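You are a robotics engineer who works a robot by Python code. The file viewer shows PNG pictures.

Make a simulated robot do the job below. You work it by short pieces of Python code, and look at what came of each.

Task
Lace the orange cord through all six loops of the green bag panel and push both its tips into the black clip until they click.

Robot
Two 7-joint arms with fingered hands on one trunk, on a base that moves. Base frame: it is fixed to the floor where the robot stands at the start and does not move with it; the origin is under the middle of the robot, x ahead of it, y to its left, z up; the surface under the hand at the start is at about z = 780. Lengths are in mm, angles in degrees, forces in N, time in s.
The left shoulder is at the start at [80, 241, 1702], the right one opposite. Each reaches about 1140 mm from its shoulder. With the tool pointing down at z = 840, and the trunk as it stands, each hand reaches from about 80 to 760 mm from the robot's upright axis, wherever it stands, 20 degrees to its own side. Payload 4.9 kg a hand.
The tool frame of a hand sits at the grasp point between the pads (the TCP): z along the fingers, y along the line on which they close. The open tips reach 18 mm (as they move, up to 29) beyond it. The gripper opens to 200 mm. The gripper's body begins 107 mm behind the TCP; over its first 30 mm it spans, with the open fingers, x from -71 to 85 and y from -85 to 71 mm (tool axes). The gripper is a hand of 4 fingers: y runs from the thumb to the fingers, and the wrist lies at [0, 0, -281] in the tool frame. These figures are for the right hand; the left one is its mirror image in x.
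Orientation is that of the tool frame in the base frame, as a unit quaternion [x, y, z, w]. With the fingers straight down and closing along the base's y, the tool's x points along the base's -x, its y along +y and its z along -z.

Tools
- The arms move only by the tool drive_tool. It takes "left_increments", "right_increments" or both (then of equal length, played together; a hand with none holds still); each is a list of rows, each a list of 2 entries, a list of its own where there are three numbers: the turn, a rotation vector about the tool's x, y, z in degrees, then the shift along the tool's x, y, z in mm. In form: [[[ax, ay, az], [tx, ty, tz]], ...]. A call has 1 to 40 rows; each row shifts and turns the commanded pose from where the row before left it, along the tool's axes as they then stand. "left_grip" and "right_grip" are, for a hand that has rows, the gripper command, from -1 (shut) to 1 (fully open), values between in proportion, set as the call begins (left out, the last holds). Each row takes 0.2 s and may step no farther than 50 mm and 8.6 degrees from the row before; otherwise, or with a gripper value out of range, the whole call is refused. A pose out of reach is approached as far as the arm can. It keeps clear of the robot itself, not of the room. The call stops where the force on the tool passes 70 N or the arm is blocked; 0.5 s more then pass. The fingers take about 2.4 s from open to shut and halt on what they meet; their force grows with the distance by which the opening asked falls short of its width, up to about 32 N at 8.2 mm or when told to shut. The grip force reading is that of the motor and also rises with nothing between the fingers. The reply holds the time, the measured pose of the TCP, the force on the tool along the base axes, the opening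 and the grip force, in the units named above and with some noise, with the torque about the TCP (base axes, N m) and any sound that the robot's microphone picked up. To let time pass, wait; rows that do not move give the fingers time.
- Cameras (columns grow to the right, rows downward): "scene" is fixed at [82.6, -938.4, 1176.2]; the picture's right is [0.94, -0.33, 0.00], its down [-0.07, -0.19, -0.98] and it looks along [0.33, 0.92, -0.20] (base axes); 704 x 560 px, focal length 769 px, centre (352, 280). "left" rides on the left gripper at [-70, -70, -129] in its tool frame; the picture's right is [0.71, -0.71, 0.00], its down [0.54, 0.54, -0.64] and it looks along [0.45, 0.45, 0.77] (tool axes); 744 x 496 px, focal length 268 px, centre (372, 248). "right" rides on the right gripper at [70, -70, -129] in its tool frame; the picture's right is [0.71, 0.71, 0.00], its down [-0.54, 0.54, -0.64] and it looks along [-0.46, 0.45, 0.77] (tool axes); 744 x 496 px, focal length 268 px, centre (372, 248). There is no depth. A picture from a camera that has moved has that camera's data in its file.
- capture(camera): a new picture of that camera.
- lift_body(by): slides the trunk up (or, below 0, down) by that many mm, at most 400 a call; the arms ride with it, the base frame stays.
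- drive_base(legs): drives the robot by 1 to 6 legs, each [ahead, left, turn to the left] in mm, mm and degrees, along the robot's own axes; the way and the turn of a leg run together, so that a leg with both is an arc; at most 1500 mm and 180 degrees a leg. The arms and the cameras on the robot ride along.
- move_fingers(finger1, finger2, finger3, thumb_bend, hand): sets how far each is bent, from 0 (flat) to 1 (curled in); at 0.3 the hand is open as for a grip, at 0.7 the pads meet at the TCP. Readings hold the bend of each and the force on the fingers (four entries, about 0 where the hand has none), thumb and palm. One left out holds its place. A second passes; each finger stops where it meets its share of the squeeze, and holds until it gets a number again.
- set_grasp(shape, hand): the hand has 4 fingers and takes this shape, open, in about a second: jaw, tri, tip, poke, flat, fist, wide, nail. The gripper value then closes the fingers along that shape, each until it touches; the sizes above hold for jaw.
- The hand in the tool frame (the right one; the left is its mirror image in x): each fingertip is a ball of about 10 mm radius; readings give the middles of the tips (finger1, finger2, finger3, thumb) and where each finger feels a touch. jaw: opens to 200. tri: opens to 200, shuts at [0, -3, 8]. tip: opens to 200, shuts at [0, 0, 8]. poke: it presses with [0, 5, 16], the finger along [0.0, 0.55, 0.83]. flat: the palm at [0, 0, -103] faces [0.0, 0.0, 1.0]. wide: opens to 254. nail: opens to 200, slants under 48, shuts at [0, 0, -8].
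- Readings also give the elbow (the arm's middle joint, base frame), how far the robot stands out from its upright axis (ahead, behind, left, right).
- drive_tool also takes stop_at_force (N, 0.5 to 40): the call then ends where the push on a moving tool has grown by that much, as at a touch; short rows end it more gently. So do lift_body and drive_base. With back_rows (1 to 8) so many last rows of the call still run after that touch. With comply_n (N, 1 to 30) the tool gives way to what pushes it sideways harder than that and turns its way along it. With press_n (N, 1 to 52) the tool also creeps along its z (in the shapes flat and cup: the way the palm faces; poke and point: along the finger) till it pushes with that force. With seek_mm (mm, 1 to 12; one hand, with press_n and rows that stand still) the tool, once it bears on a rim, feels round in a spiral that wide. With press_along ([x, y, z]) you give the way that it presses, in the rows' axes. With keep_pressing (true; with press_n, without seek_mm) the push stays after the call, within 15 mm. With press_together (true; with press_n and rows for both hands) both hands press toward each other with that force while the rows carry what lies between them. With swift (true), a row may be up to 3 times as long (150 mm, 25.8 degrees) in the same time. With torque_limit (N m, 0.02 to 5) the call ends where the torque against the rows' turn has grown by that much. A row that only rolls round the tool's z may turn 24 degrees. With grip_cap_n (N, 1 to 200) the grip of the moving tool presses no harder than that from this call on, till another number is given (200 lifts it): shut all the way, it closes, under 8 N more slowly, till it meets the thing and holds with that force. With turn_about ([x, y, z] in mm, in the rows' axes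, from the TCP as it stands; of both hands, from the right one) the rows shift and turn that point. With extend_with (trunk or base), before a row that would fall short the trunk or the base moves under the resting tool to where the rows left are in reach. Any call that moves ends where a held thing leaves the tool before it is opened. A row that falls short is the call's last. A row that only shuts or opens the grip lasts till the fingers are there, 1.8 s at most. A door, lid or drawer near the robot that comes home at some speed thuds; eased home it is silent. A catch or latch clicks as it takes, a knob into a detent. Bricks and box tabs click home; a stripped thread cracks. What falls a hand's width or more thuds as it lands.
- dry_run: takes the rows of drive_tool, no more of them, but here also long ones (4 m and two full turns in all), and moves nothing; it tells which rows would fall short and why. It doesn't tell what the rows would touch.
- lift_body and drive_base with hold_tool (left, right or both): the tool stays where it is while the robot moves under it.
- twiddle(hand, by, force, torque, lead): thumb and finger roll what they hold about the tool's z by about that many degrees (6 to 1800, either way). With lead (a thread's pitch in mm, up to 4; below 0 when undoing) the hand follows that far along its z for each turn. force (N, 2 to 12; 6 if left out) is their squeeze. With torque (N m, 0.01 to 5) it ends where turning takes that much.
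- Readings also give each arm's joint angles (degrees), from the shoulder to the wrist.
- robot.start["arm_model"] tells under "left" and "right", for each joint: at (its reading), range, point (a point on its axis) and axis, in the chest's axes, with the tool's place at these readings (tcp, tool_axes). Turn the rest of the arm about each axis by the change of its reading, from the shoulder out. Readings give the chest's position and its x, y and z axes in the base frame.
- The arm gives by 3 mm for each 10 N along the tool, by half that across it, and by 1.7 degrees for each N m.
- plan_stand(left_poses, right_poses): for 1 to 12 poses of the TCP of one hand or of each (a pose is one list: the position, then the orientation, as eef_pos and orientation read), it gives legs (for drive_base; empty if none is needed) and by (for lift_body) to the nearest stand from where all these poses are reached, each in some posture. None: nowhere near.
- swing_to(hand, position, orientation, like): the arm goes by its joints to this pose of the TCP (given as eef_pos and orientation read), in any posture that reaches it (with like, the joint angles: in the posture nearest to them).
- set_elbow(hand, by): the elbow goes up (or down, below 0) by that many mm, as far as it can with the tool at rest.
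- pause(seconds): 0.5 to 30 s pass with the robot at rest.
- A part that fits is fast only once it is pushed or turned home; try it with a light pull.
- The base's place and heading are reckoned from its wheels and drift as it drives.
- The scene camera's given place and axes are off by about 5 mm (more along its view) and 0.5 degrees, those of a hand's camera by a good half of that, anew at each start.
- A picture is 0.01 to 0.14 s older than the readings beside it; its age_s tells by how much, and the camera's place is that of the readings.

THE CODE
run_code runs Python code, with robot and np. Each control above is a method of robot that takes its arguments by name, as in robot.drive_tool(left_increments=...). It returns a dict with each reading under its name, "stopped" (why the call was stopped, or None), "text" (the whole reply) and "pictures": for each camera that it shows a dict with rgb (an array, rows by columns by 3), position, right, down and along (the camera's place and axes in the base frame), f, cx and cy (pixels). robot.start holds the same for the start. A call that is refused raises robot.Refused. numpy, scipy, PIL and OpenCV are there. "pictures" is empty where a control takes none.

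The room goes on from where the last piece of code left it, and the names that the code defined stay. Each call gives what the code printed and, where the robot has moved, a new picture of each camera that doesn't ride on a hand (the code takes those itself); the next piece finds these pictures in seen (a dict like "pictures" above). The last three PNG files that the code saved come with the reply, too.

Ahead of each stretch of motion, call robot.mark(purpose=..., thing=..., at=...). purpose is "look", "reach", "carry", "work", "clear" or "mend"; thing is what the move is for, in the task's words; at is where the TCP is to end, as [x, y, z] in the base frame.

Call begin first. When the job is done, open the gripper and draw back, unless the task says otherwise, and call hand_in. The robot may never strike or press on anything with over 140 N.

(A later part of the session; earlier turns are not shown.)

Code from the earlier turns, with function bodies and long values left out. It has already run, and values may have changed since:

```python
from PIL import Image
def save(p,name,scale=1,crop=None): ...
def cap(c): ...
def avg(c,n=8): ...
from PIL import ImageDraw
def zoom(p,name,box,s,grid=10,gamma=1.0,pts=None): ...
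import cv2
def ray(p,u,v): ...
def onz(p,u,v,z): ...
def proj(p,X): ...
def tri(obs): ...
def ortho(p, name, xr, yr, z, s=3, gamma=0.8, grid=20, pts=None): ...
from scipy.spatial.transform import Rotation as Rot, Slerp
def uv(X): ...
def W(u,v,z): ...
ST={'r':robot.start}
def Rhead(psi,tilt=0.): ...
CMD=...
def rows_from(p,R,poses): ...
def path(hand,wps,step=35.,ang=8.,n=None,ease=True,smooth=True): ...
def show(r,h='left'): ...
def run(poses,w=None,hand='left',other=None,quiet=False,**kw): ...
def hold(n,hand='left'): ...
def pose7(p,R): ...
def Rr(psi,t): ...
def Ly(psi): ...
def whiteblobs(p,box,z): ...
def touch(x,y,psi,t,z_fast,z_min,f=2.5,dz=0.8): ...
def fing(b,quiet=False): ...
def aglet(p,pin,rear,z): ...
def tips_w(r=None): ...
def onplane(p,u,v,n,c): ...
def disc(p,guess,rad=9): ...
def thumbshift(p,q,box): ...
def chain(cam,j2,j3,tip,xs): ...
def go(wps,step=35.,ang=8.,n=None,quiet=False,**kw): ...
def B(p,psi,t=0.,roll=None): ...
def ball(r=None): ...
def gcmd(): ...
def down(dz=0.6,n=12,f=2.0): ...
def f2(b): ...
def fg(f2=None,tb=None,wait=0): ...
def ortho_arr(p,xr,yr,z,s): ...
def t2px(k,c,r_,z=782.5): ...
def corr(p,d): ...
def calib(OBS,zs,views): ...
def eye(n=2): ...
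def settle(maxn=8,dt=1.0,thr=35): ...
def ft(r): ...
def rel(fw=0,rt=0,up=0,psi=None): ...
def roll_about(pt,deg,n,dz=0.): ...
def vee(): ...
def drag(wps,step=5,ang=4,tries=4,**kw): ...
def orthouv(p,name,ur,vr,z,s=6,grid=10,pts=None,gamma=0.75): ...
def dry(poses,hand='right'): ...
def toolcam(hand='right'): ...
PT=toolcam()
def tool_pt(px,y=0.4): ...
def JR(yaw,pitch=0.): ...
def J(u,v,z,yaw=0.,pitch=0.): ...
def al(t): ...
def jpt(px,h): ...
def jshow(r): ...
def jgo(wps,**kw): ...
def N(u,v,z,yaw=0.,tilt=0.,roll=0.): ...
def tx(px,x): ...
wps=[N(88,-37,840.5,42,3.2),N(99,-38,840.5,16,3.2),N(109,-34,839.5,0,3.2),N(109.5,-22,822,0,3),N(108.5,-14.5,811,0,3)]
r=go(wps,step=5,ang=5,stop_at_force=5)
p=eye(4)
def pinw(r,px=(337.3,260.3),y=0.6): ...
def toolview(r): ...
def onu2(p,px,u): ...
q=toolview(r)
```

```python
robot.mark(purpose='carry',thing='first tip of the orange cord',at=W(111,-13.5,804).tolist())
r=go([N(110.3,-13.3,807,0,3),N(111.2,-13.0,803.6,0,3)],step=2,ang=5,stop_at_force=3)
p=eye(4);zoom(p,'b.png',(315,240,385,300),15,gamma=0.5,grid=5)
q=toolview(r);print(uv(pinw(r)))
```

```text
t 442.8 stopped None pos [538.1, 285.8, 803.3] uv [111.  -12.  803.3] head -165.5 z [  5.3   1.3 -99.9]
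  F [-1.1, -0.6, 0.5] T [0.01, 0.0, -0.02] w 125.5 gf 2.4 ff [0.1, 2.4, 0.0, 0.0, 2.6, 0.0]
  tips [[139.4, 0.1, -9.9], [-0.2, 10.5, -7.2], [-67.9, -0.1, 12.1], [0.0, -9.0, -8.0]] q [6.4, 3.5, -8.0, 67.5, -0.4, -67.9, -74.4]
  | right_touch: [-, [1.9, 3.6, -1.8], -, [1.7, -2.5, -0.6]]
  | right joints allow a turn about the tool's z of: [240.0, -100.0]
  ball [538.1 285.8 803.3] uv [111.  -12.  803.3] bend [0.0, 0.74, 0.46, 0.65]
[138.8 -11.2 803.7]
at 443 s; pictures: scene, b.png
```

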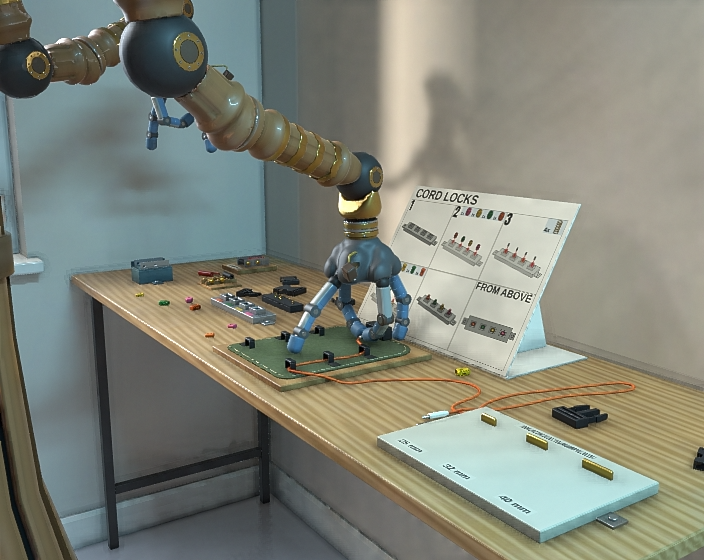

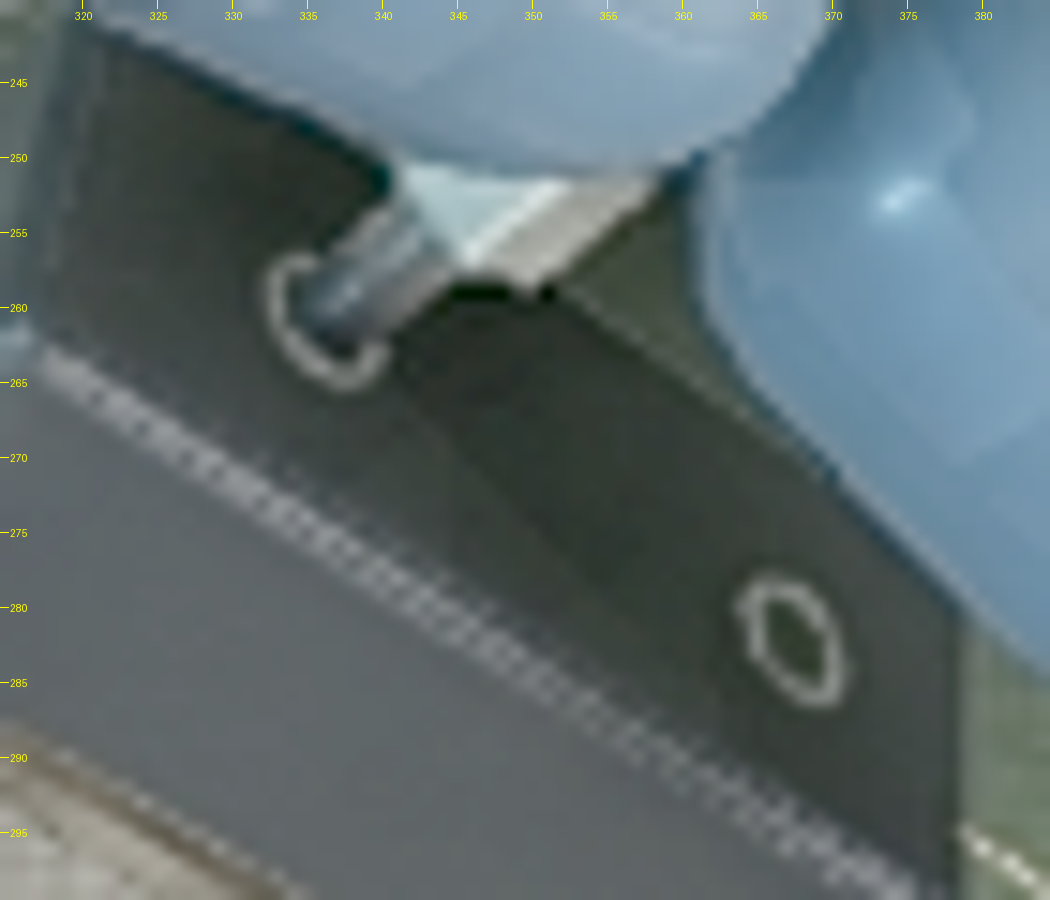

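```python
robot.mark(purpose='work',thing='first tip into the black clip',at=W(120,-12,803.3).tolist())
p0,R0=CMD['right'];Uv=W(1,0,0)-W(0,0,0)
ps=[(p0+Uv*1.0*(i+1),R0) for i in range(5)]
r=run(ps,hand='right',stop_at_force=4)
p=eye(4);zoom(p,'b.png',(315,215,395,295),13,gamma=0.5,grid=5)
```

```text
t 444.1 stopped None pos [543.2, 287.1, 802.4] uv [116.2 -12.  802.4] head -165.5 z [  5.3   1.3 -99.9]
  F [-2.4, -1.6, 0.0] T [-0.02, -0.04, 0.01] w 125.5 gf 2.5 ff [0.0, 2.2, 0.0, 0.1, 2.5, 0.0]
  tips [[139.4, 0.1, -9.9], [1.9, 10.8, -7.0], [-67.9, -0.1, 12.1], [0.0, -9.0, -8.0]] q [6.4, 4.2, -8.0, 66.7, -0.3, -67.7, -74.4]
  | right_touch: [-, [4.3, 3.4, -1.5], -, [0.0, -2.3, -1.3]]
  | right joints allow a turn about the tool's z of: [240.0, -100.0]
at 444 s; pictures: scene, b.png
```

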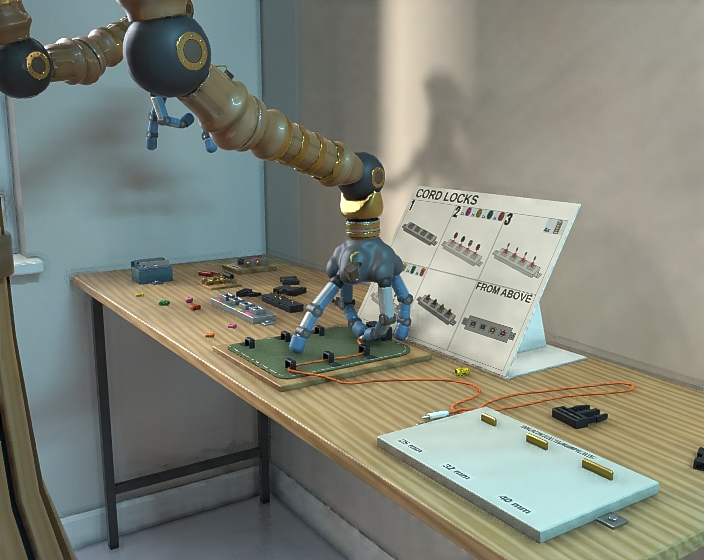

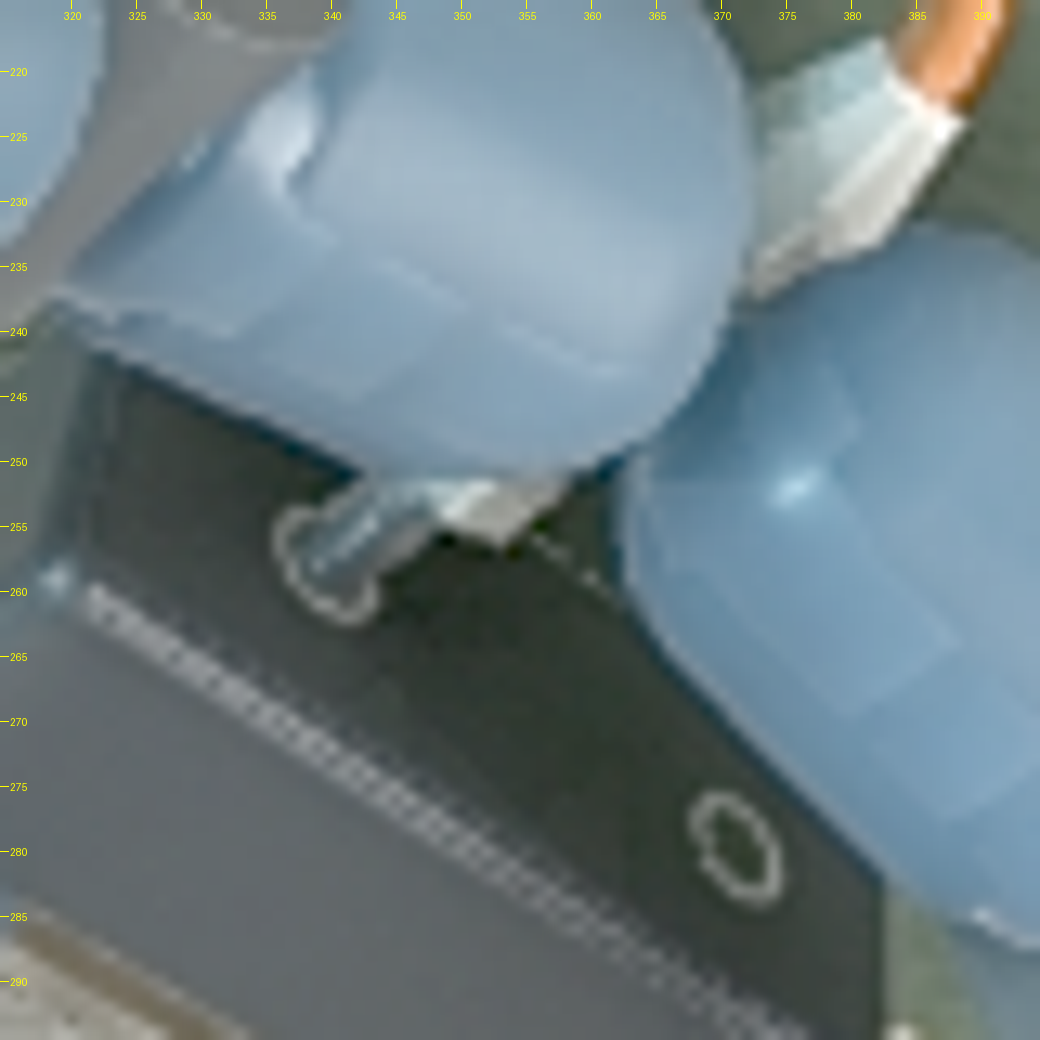

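```python
r=robot.move_fingers(finger3=0.45,hand='right');ST['r']=r;ft(r);print(r['right_grip_force'],r.get('right_touch'))
r=run(hold(4,'right'),hand='right',grip_cap_n=5.5)
p=eye(4);zoom(p,'b.png',(315,215,395,295),13,gamma=0.5,grid=5)
```

```text
444.9 None fingers [0.0, 0.74, 0.46, 0.65] [[139.4, 0.1, -9.9], [1.9, 10.8, -7.0], [-70.1, -0.8, 11.0], [0.0, -9.0, -8.0]] [0.1, 2.3, 0.1, 0.0, 2.3, 0.1] 125.5
2.5 [None, [2.5, 4.2, -0.7], None, [1.8, -2.8, -1.1]]
t 445.8 stopped None pos [543.2, 286.8, 802.3] uv [116.1 -12.3 802.3] head -165.5 z [  5.3   1.3 -99.9]
  F [-2.0, -0.3, 1.0] T [0.0, 0.01, -0.02] w 125.5 gf 2.5 ff [0.1, 2.4, 0.1, 0.0, 2.4, 0.0]
  tips [[139.4, 0.1, -9.9], [1.9, 10.8, -7.0], [-73.4, 0.2, 7.7], [0.0, -9.0, -8.0]] q [6.4, 4.2, -8.0, 66.6, -0.3, -67.6, -74.5]
  | right_touch: [-, [2.5, 4.7, -0.7], -, [2.4, -2.6, -0.9]]
  | right joints allow a turn about the tool's z of: [240.0, -100.0]
at 446 s; pictures: scene, b.png
```

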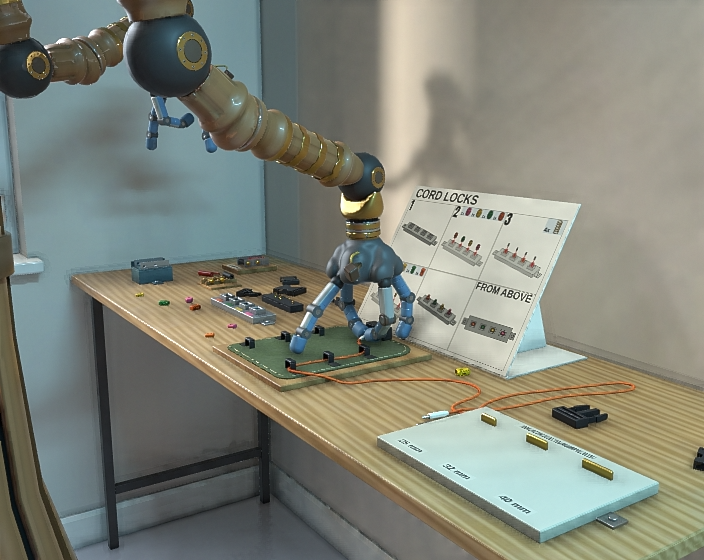

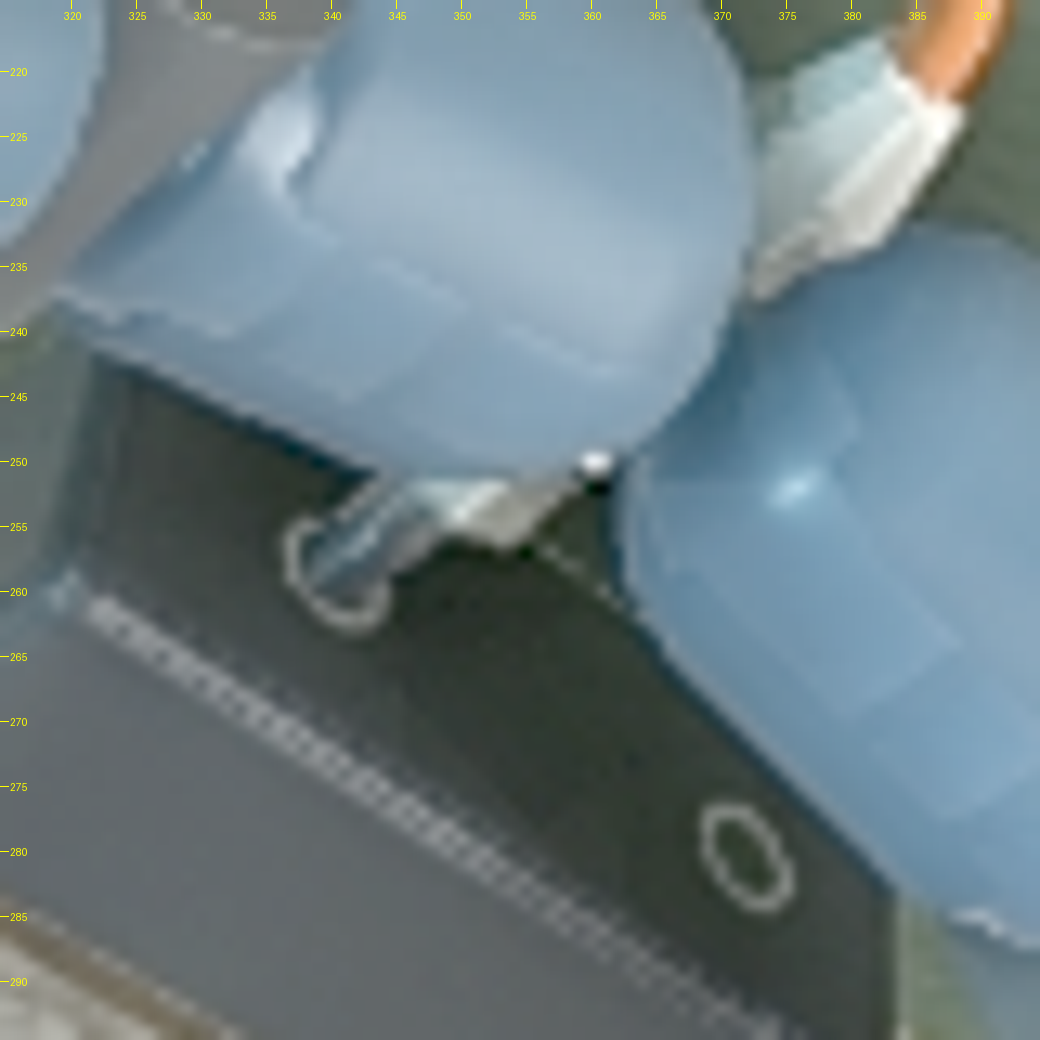

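```python
p=avg('right',24)
def big(p,name,box,s,lo=20,hi=190,g=0.8):
    a=np.asarray(p['rgb']).astype(np.float32)[box[1]:box[3],box[0]:box[2]]
    a=cv2.resize(a,None,fx=s,fy=s,interpolation=cv2.INTER_LANCZOS4)
    a=(np.clip((a-lo)/(hi-lo),0,1)**g*255).astype(np.uint8)
    im=Image.fromarray(a);d=ImageDraw.Draw(im)
    for x in range(box[0],box[2]):
        if x%5==0: X=(x-box[0]+.5)*s;d.line([(X,0),(X,8)],fill=(255,255,0));d.text((X-8,10),str(x),fill=(255,255,0))
    for y in range(box[1],box[3]):
        if y%5==0: Y=(y-box[1]+.5)*s;d.line([(0,Y),(8,Y)],fill=(255,255,0));d.text((10,Y-5),str(y),fill=(255,255,0))
    im.save(name)
big(p,'a.png',(328,244,362,270),30,lo=0,hi=150)
big(p,'b.png',(356,268,390,294),30,lo=0,hi=150)
```

```text
at 446 s; pictures: a.png, b.png
```

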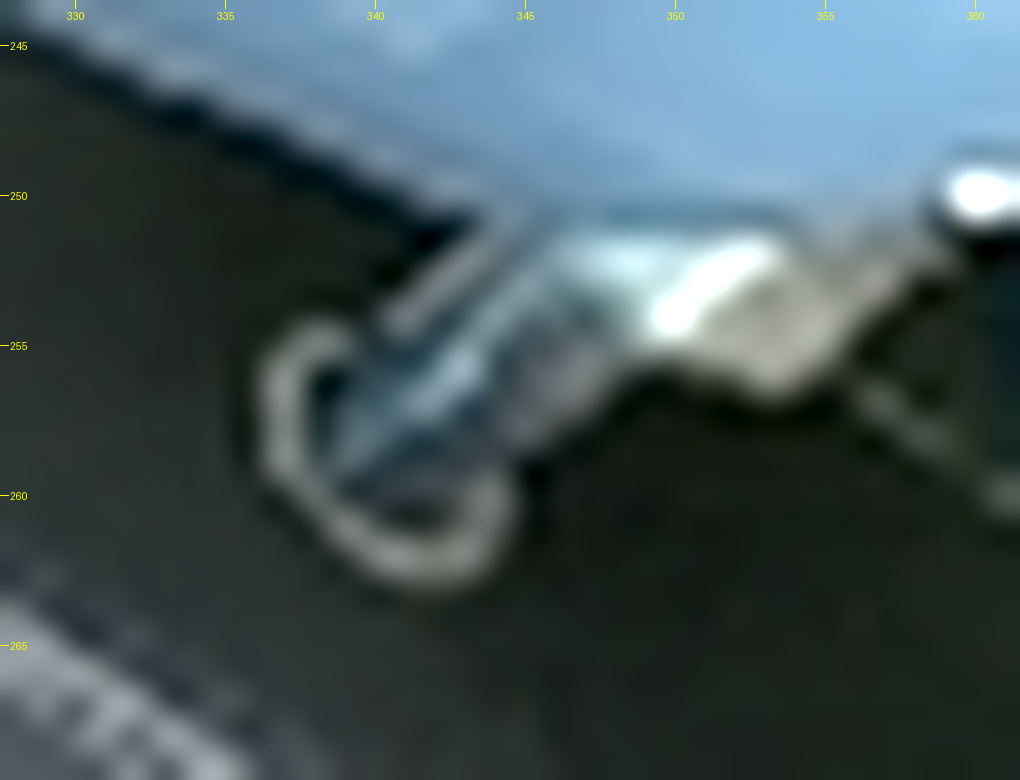

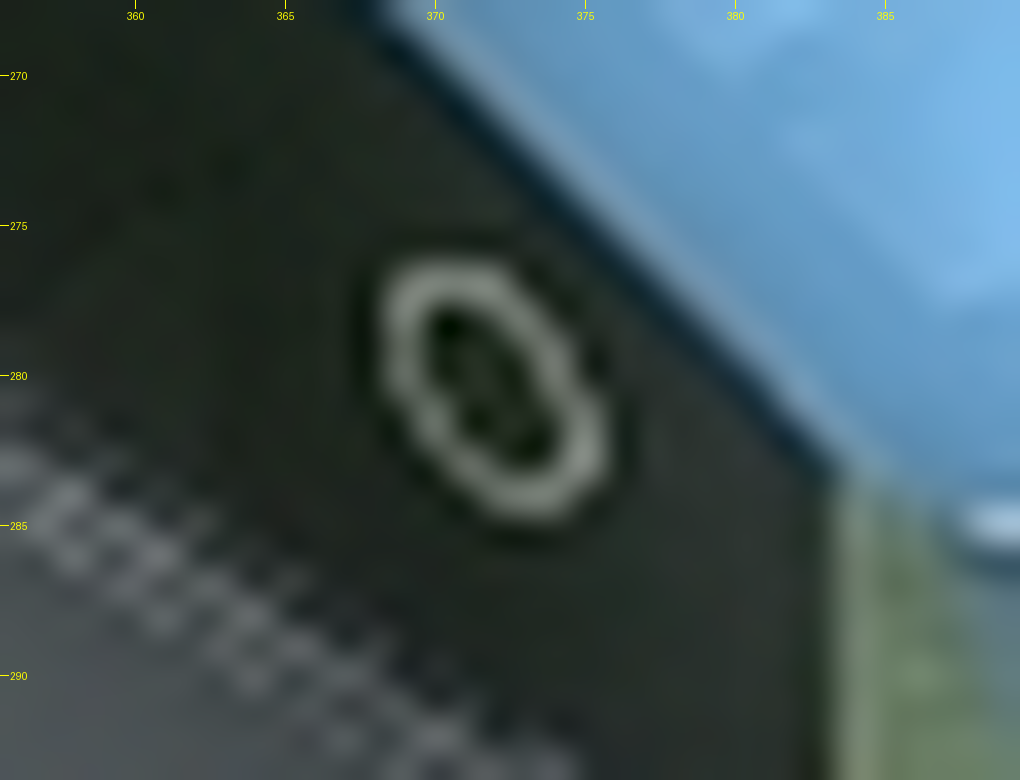

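```python
robot.mark(purpose='mend',thing='first tip of the orange cord',at=W(84,-38,838).tolist())
wps=[N(111,-12.7,803.5,0,3),N(110,-18,815,0,3),N(109,-36,837,0,3),N(100,-40,838,0,3),N(82,-41,838,0,3)]
r=go(wps,step=5,ang=5,stop_at_force=5)
p=eye(3);zoom(p,'b.png',(300,190,420,290),9,gamma=0.65)
```

```text
t 449.3 stopped None pos [517.2, 250.3, 838.4] uv [ 82.  -41.3 838.4] head -165.5 z [  5.3   1.3 -99.9]
  F [0.1, 0.2, -0.4] T [0.01, -0.01, -0.01] w 125.5 gf 1.7 ff [0.1, 1.7, 0.0, 0.0, 1.7, 0.0]
  tips [[139.4, 0.1, -9.9], [-0.4, 11.3, -6.7], [-73.4, 0.2, 7.7], [0.0, -9.0, -8.0]] q [8.4, -3.0, -6.0, 80.0, -1.0, -73.8, -78.4]
  | right_touch: [-, [1.2, 3.8, -2.2], -, [1.6, -2.3, -0.3]]
  | right joints allow a turn about the tool's z of: [250.0, -90.0]
  ball [517.2 250.3 838.4] uv [ 82.  -41.3 838.4] bend [0.0, 0.74, 0.45, 0.65]
at 449 s; pictures: scene, b.png
```

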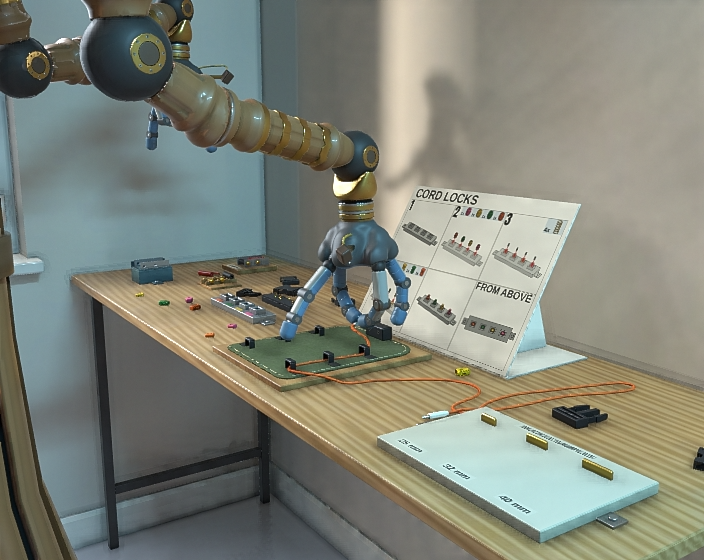

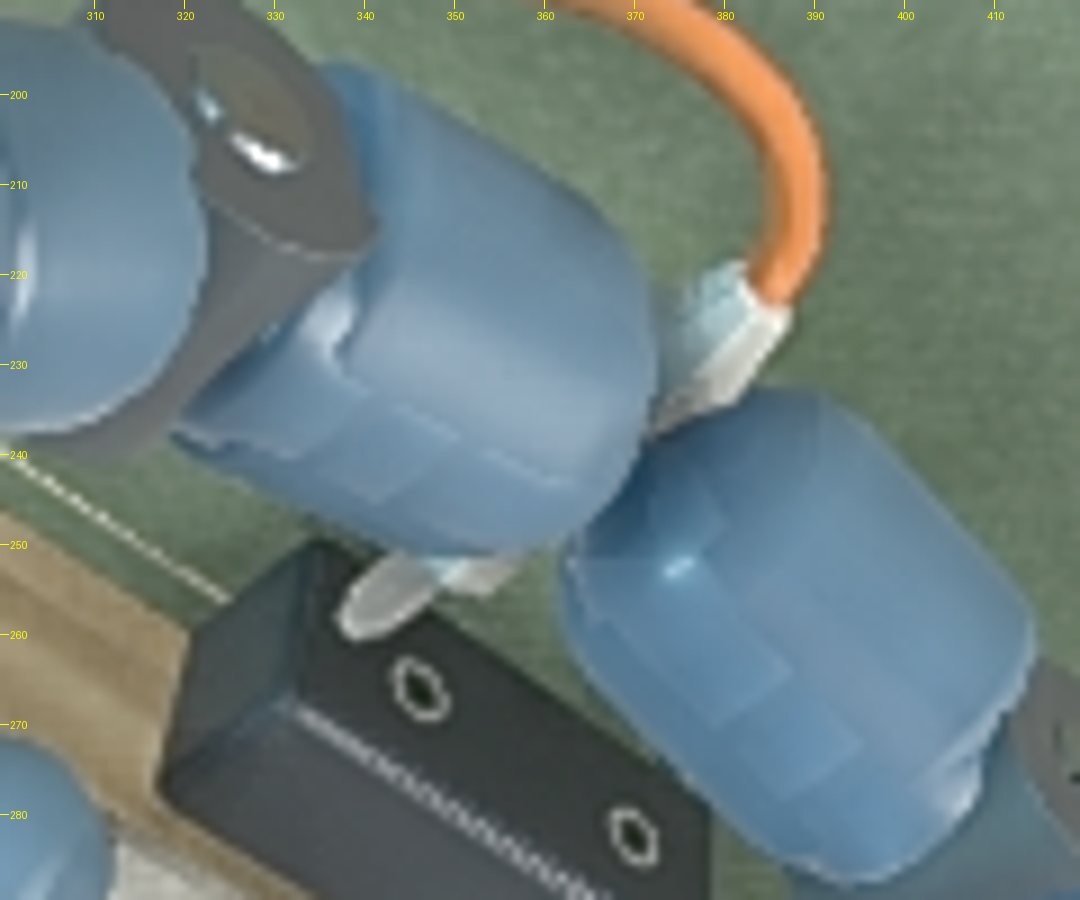

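```python
r=run(hold(4,'right'),hand='right',w=0,grip_cap_n=8);ft(r)
p=eye(3);zoom(p,'b.png',(300,190,420,290),9,gamma=0.65)
```

```text
t 450.6 stopped None pos [517.0, 250.4, 838.5] uv [ 81.8 -41.1 838.5] head -165.5 z [  5.3   1.3 -99.9]
  F [-0.5, 0.3, 0.2] T [-0.03, 0.0, -0.03] w 0.0 gf 8.1 ff [0.1, 6.9, 0.1, 0.1, 7.2, 0.1]
  tips [[125.6, 0.1, 0.3], [-0.1, 9.1, -7.7], [-117.1, 0.2, 5.7], [0.0, -9.0, -8.0]] q [8.4, -3.0, -6.0, 80.0, -1.0, -73.8, -78.3]
  | right_touch: [-, [0.7, 4.2, -0.8], -, [0.9, -3.2, 0.0]]
  | right joints allow a turn about the tool's z of: [250.0, -90.0]
450.6 None nail [0.19, 0.74, 0.25, 0.65] [[125.6, 0.1, 0.3], [-0.1, 9.1, -7.7], [-117.1, 0.2, 5.7], [0.0, -9.0, -8.0]] [0.1, 6.9, 0.1, 0.1, 7.2, 0.1] 0.0
at 451 s; pictures: scene, b.png
```

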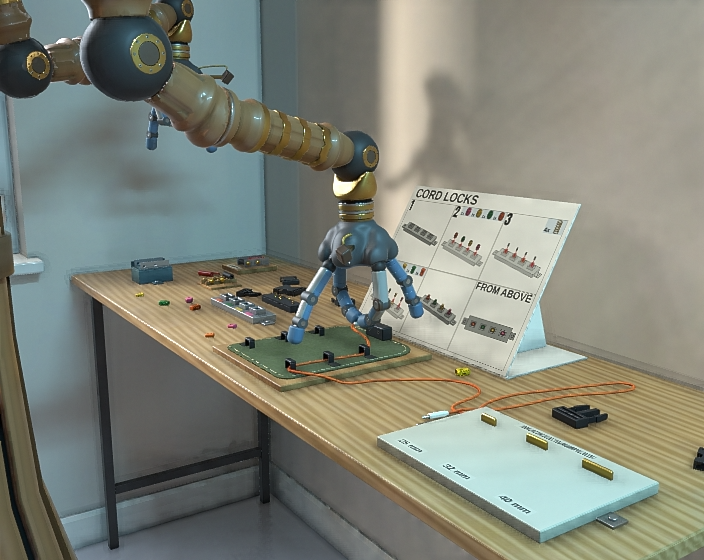

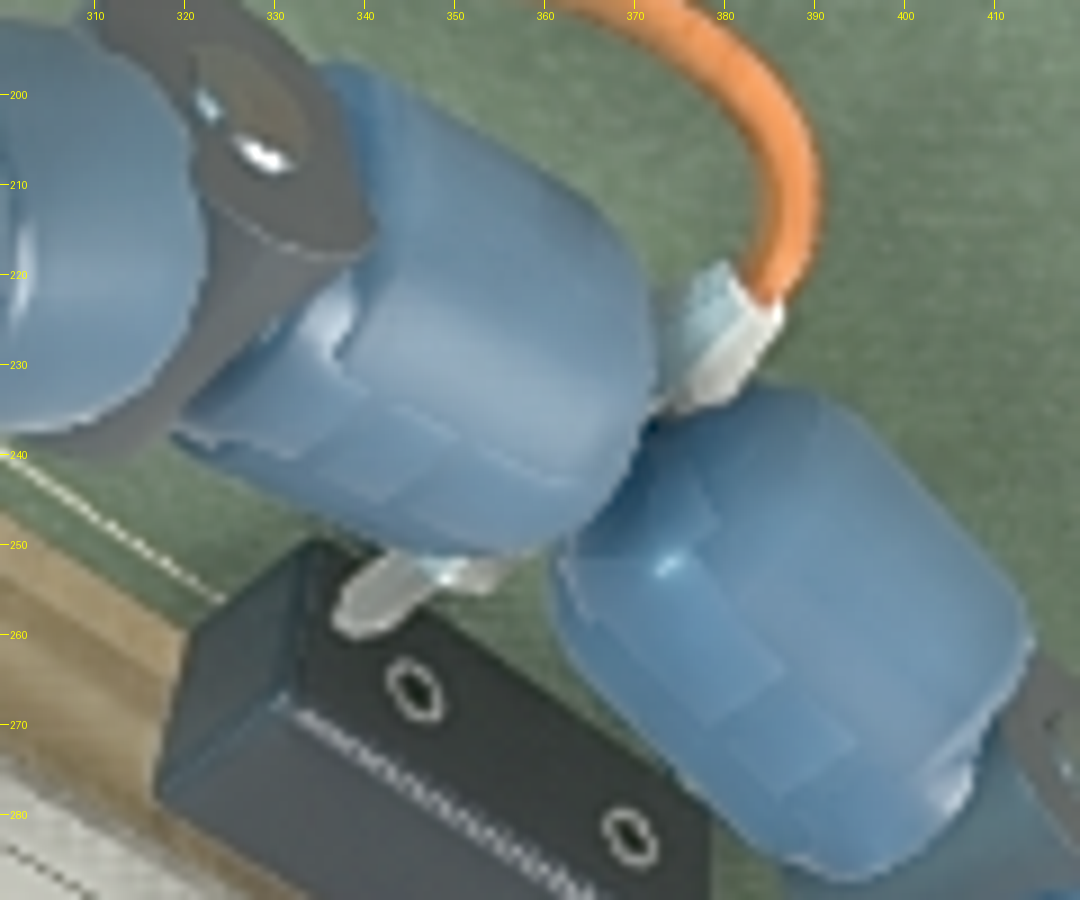

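```python
r=run(hold(3,'right'),hand='right',w=0,grip_cap_n=14,quiet=True);ft(r);print(r['right_grip_force'],r.get('right_touch'))
p=eye(2);zoom(p,'a.png',(300,190,420,290),9,gamma=0.65)
if min(r['right_finger forces'][1],r['right_finger forces'][4])>5:
    r=robot.move_fingers(finger3=0.47,hand='right');ST['r']=r;ft(r);print(r['right_grip_force'],r.get('right_touch'))
    r=robot.move_fingers(finger1=0.0,hand='right');ST['r']=r;ft(r);print(r['right_grip_force'],r.get('right_touch'))
p=eye(3);zoom(p,'b.png',(300,190,420,290),9,gamma=0.65)
```

```text
451.3 None nail [0.26, 0.74, 0.26, 0.65] [[115.8, 0.1, 5.9], [-0.1, 9.1, -7.7], [-116.1, 0.0, 6.2], [0.0, -9.0, -8.0]] [0.0, 12.5, 0.0, 0.1, 12.7, 0.0] 0.0
14.1 [None, [0.4, 3.9, -1.1], None, [0.4, -2.3, 0.4]]
452.2 None fingers [0.26, 0.74, 0.34, 0.65] [[115.8, 0.1, 5.9], [-0.1, 9.1, -7.7], [-99.1, -0.1, 12.3], [0.0, -9.0, -8.0]] [0.1, 12.4, 0.0, 0.1, 12.5, 0.1] 101.8
12.6 [None, [0.3, 3.8, -1.6], None, [0.0, -1.6, 0.7]]
453.2 None fingers [0.16, 0.74, 0.38, 0.65] [[131.3, 0.0, -3.0], [-0.1, 9.1, -7.7], [-89.5, 0.0, 13.7], [0.0, -9.0, -8.0]] [0.0, 12.4, 0.1, 0.1, 12.6, 0.0] 116.3
12.6 [None, [0.1, 3.7, -1.0], None, [0.2, -2.3, 0.2]]
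at 453 s; pictures: scene, a.png, b.png
```

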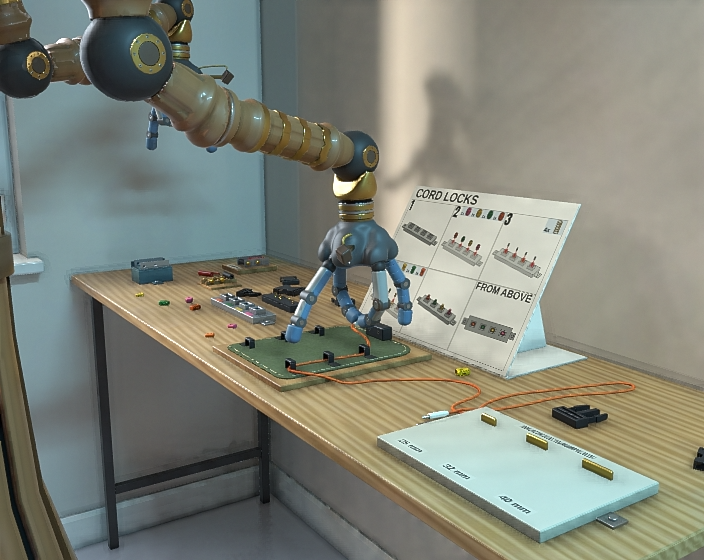

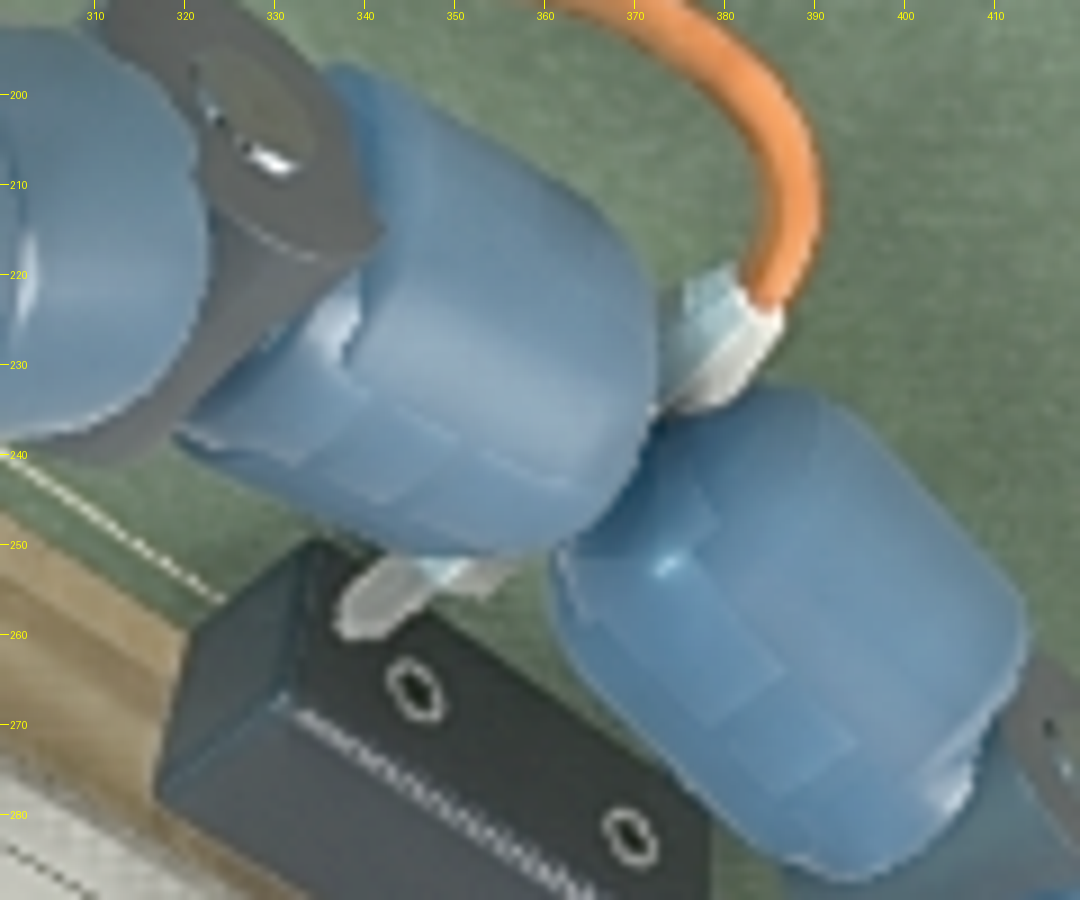

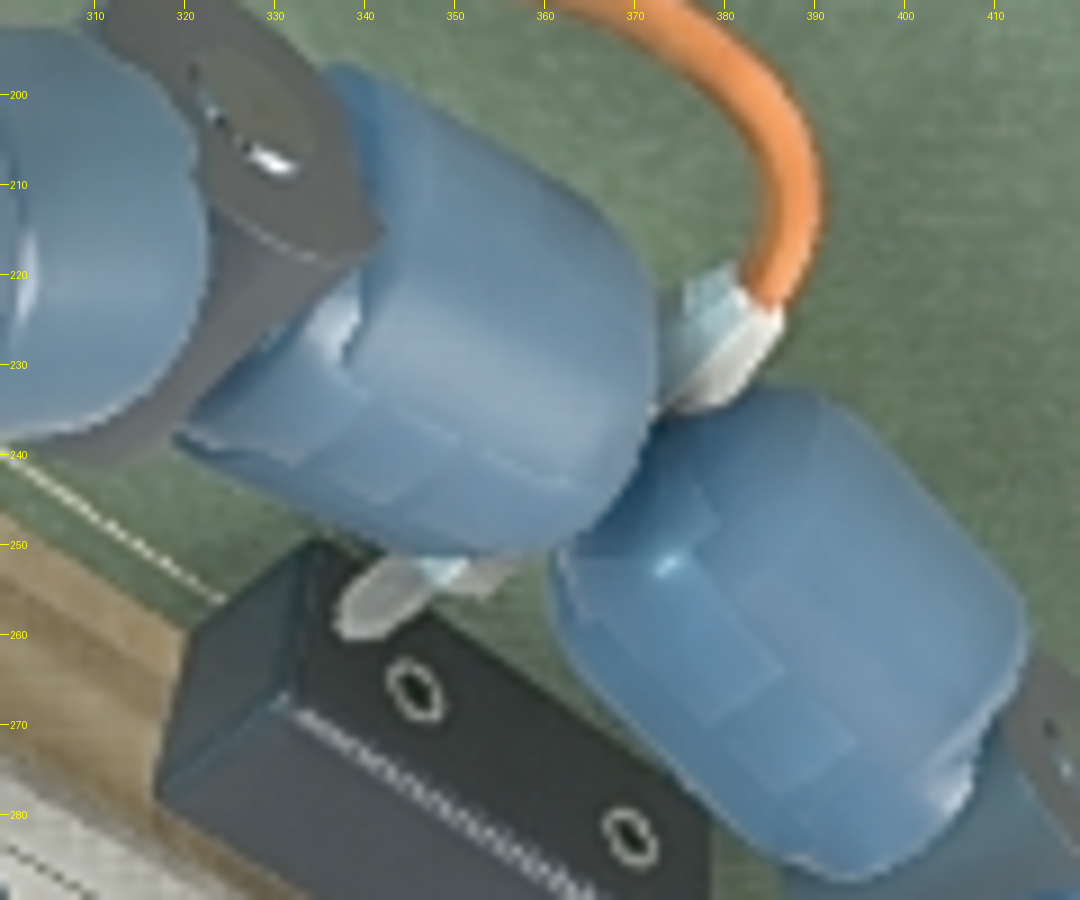

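```python
for k in range(3):
    r=robot.move_fingers(finger1=0.0,finger3=0.47,hand='right');ST['r']=r;ft(r)
    if -r['right_fingertips'][2][0]<75 and r['right_fingertips'][0][0]>139: break
```

```text
454.1 None fingers [0.0, 0.74, 0.4, 0.65] [[140.4, 0.0, -9.6], [-0.1, 9.1, -7.7], [-82.5, 0.5, 13.1], [0.0, -9.0, -8.0]] [0.1, 12.5, 0.0, 0.0, 12.7, 0.0] 125.4
455.0 None fingers [0.0, 0.74, 0.43, 0.65] [[140.4, 0.0, -9.6], [-0.1, 9.1, -7.7], [-75.7, 0.0, 10.8], [0.0, -9.0, -8.0]] [0.0, 12.4, 0.0, 0.0, 12.6, 0.0] 125.6
455.9 None fingers [0.0, 0.74, 0.47, 0.65] [[140.4, 0.0, -9.6], [-0.1, 9.1, -7.7], [-67.8, 0.0, 8.2], [0.0, -9.0, -8.0]] [0.0, 12.4, 0.0, 0.0, 12.6, 0.1] 125.6
at 456 s; pictures: scene
```

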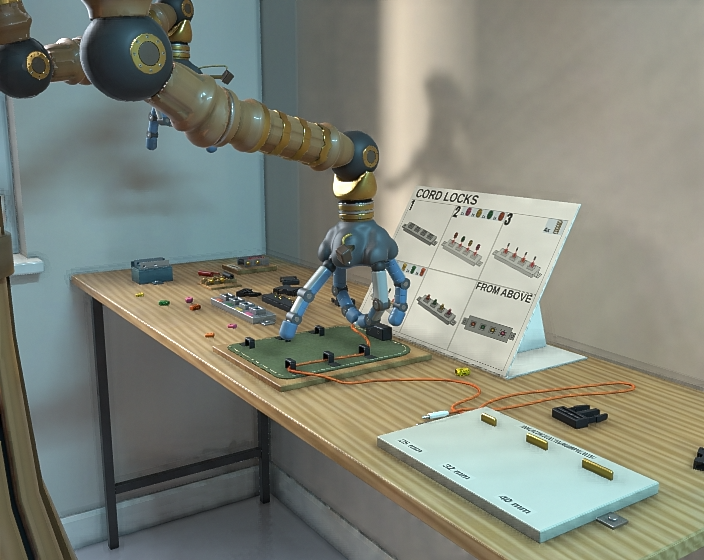

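```python
robot.mark(purpose='carry',thing='first tip of the orange cord',at=W(112,-12.7,803.5).tolist())
wps=[N(100,-40,838.5,0,3),N(110,-35,836,0,3),N(110.5,-20,818,0,3),N(110.8,-13.3,807,0,3),N(111.6,-13.0,803.6,0,3)]
r=go(wps,step=5,ang=5,stop_at_force=5)
p=avg('right',8);big(p,'a.png',(320,235,380,290),18,lo=0,hi=170)
```

```text
t 459.3 stopped None pos [539.9, 285.9, 804.1] uv [112.7 -12.3 804.1] head -165.5 z [  5.3   1.3 -99.9]
  F [-0.3, 0.1, 0.0] T [0.02, -0.01, -0.01] w 125.6 gf 13.1 ff [0.1, 12.5, 0.0, 0.0, 12.7, 0.0]
  tips [[140.4, 0.0, -9.6], [-0.1, 9.1, -7.7], [-67.8, 0.0, 8.2], [0.0, -9.0, -8.0]] q [6.2, 3.6, -7.7, 67.6, -0.5, -68.0, -74.6]
  | right_touch: [-, [0.1, 4.1, -1.1], -, [-0.3, -3.1, 0.0]]
  | right joints allow a turn about the tool's z of: [240.0, -100.0]
  ball [539.9 285.9 804.1] uv [112.7 -12.3 804.1] bend [0.0, 0.74, 0.47, 0.65]
at 459 s; pictures: scene, a.png
```

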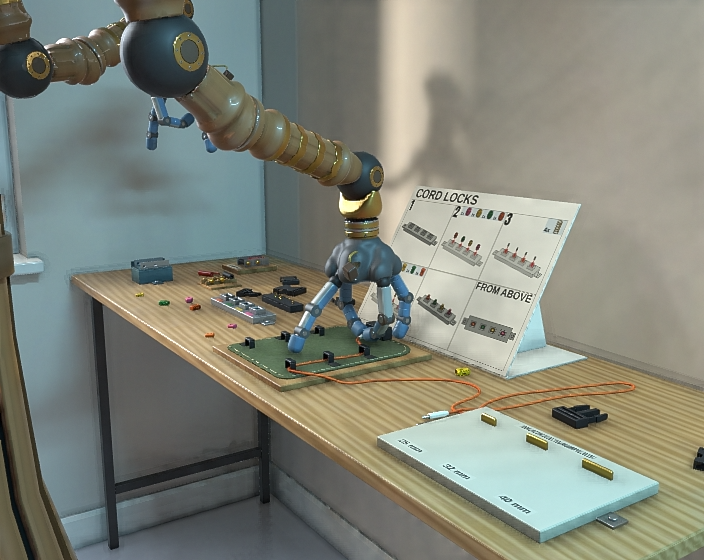

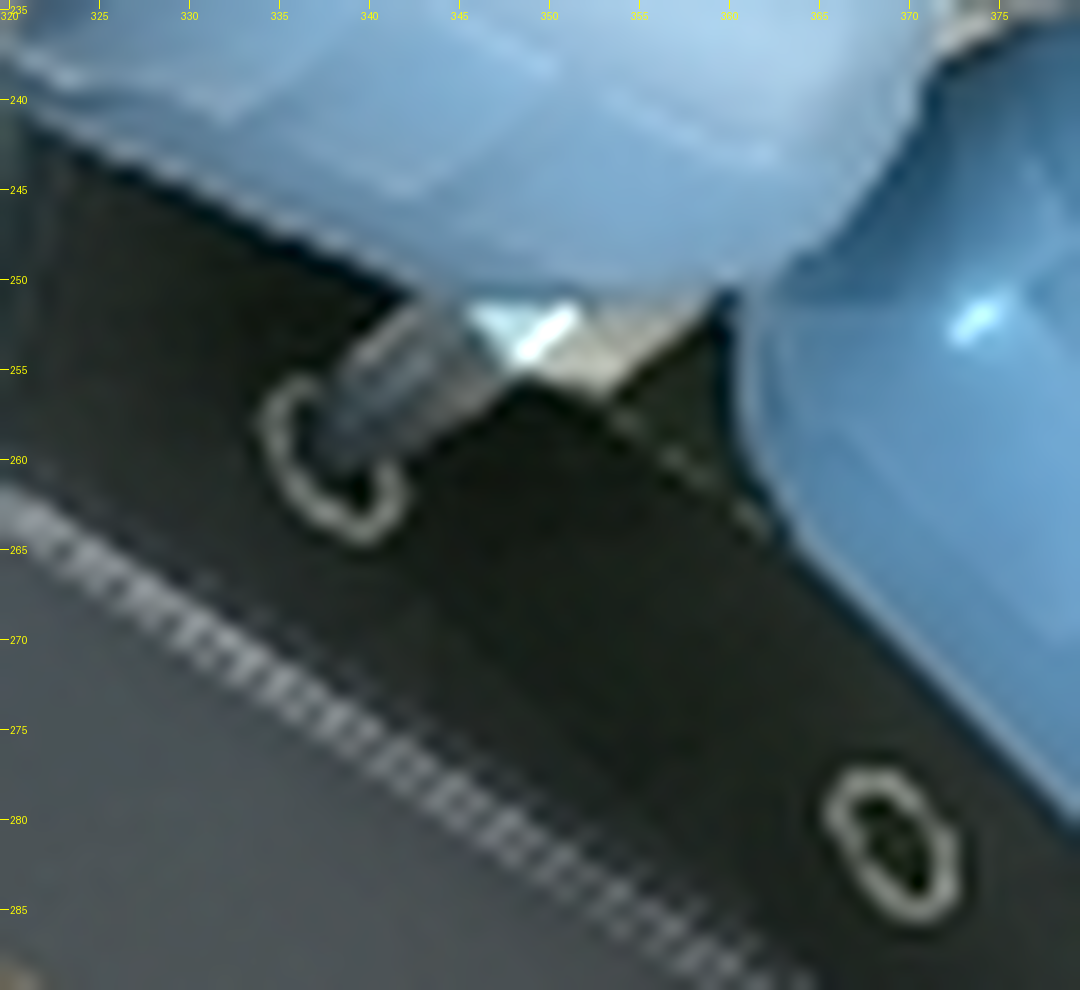

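```python
robot.mark(purpose='work',thing='first tip into the black clip',at=W(123,-12.3,803.5).tolist())
p0,R0=CMD['right'];p0=p0+np.array([0,0,-0.3])
ps=[(p0+Uv*0.8*(i+1),R0) for i in range(14)]
r=run(ps,hand='right',stop_at_force=9)
p=avg('right',8);big(p,'a.png',(320,215,400,290),13,lo=0,hi=190)
```

```text
t 462.6 stopped None pos [546.4, 286.5, 803.9] uv [119.2 -13.3 803.9] head -165.5 z [  5.3   1.1 -99.9]
  F [-6.3, -2.1, 0.7] T [0.03, -0.02, 0.01] w 125.6 gf 14.8 ff [0.0, 14.2, 0.0, 0.0, 14.6, 0.0]
  tips [[140.4, 0.0, -9.6], [1.3, 9.7, -8.2], [-67.8, 0.0, 8.2], [0.0, -9.0, -8.0]] q [6.3, 4.8, -7.6, 66.0, -0.3, -67.8, -74.7]
  | right_touch: [-, [2.5, 2.5, -2.2], -, [1.9, -2.6, -1.4]]
  | right joints allow a turn about the tool's z of: [250.0, -100.0]
at 463 s; pictures: scene, a.png
```

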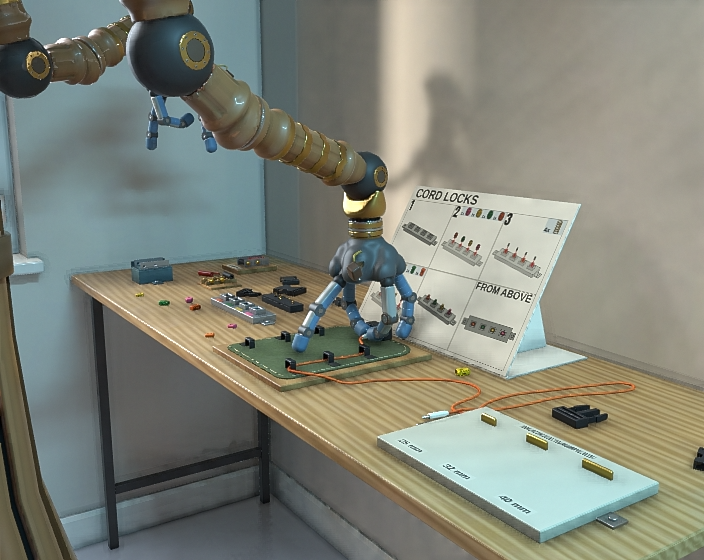

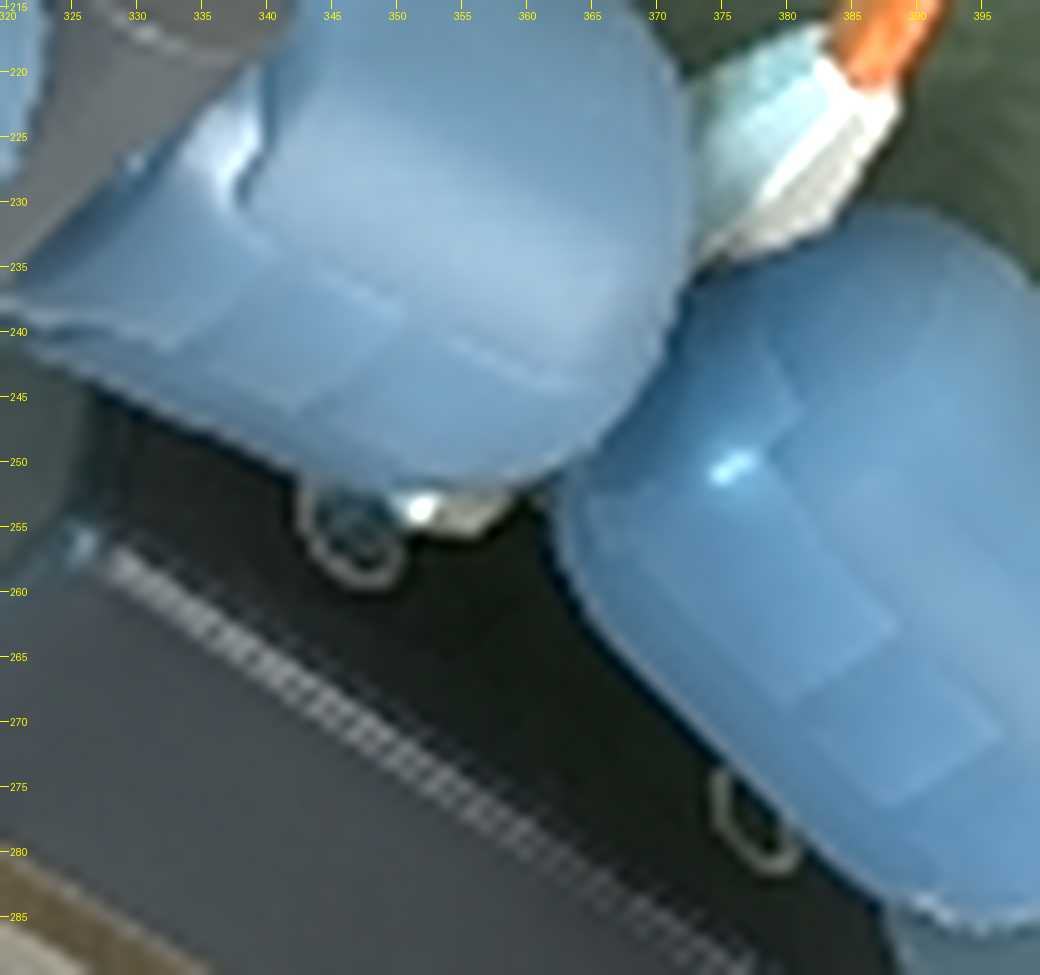

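```python
CMD['right']=[ps[-1][0].copy(),ps[-1][1]]
p0,R0=CMD['right']
ps=[(p0+Uv*0.8*(i+1),R0) for i in range(8)]
r=run(ps,hand='right',stop_at_force=8)
p=avg('right',8);big(p,'a.png',(320,215,400,290),13,lo=0,hi=190)
s=avg('scene',6);zoom(s,'c.png',(330,290,430,365),12,gamma=0.65)
```

```text
t 464.4 stopped None pos [551.3, 286.5, 803.5] uv [123.9 -14.5 803.5] head -165.6 z [  4.9   1.  -99.9]
  F [-10.4, -4.2, 3.3] T [0.03, -0.08, -0.04] w 125.6 gf 15.7 ff [0.0, 14.7, 0.1, 0.1, 16.1, 0.1]
  tips [[140.4, 0.0, -9.6], [4.6, 9.8, -8.3], [-67.8, 0.0, 8.2], [0.0, -9.0, -8.0]] q [6.3, 5.6, -7.6, 65.0, -0.2, -67.7, -74.7]
  | right_touch: [-, [6.0, 2.7, -3.6], -, [1.9, -2.3, -1.8]]
  | right joints allow a turn about the tool's z of: [250.0, -100.0]
at 464 s; pictures: scene, a.png, c.png
```

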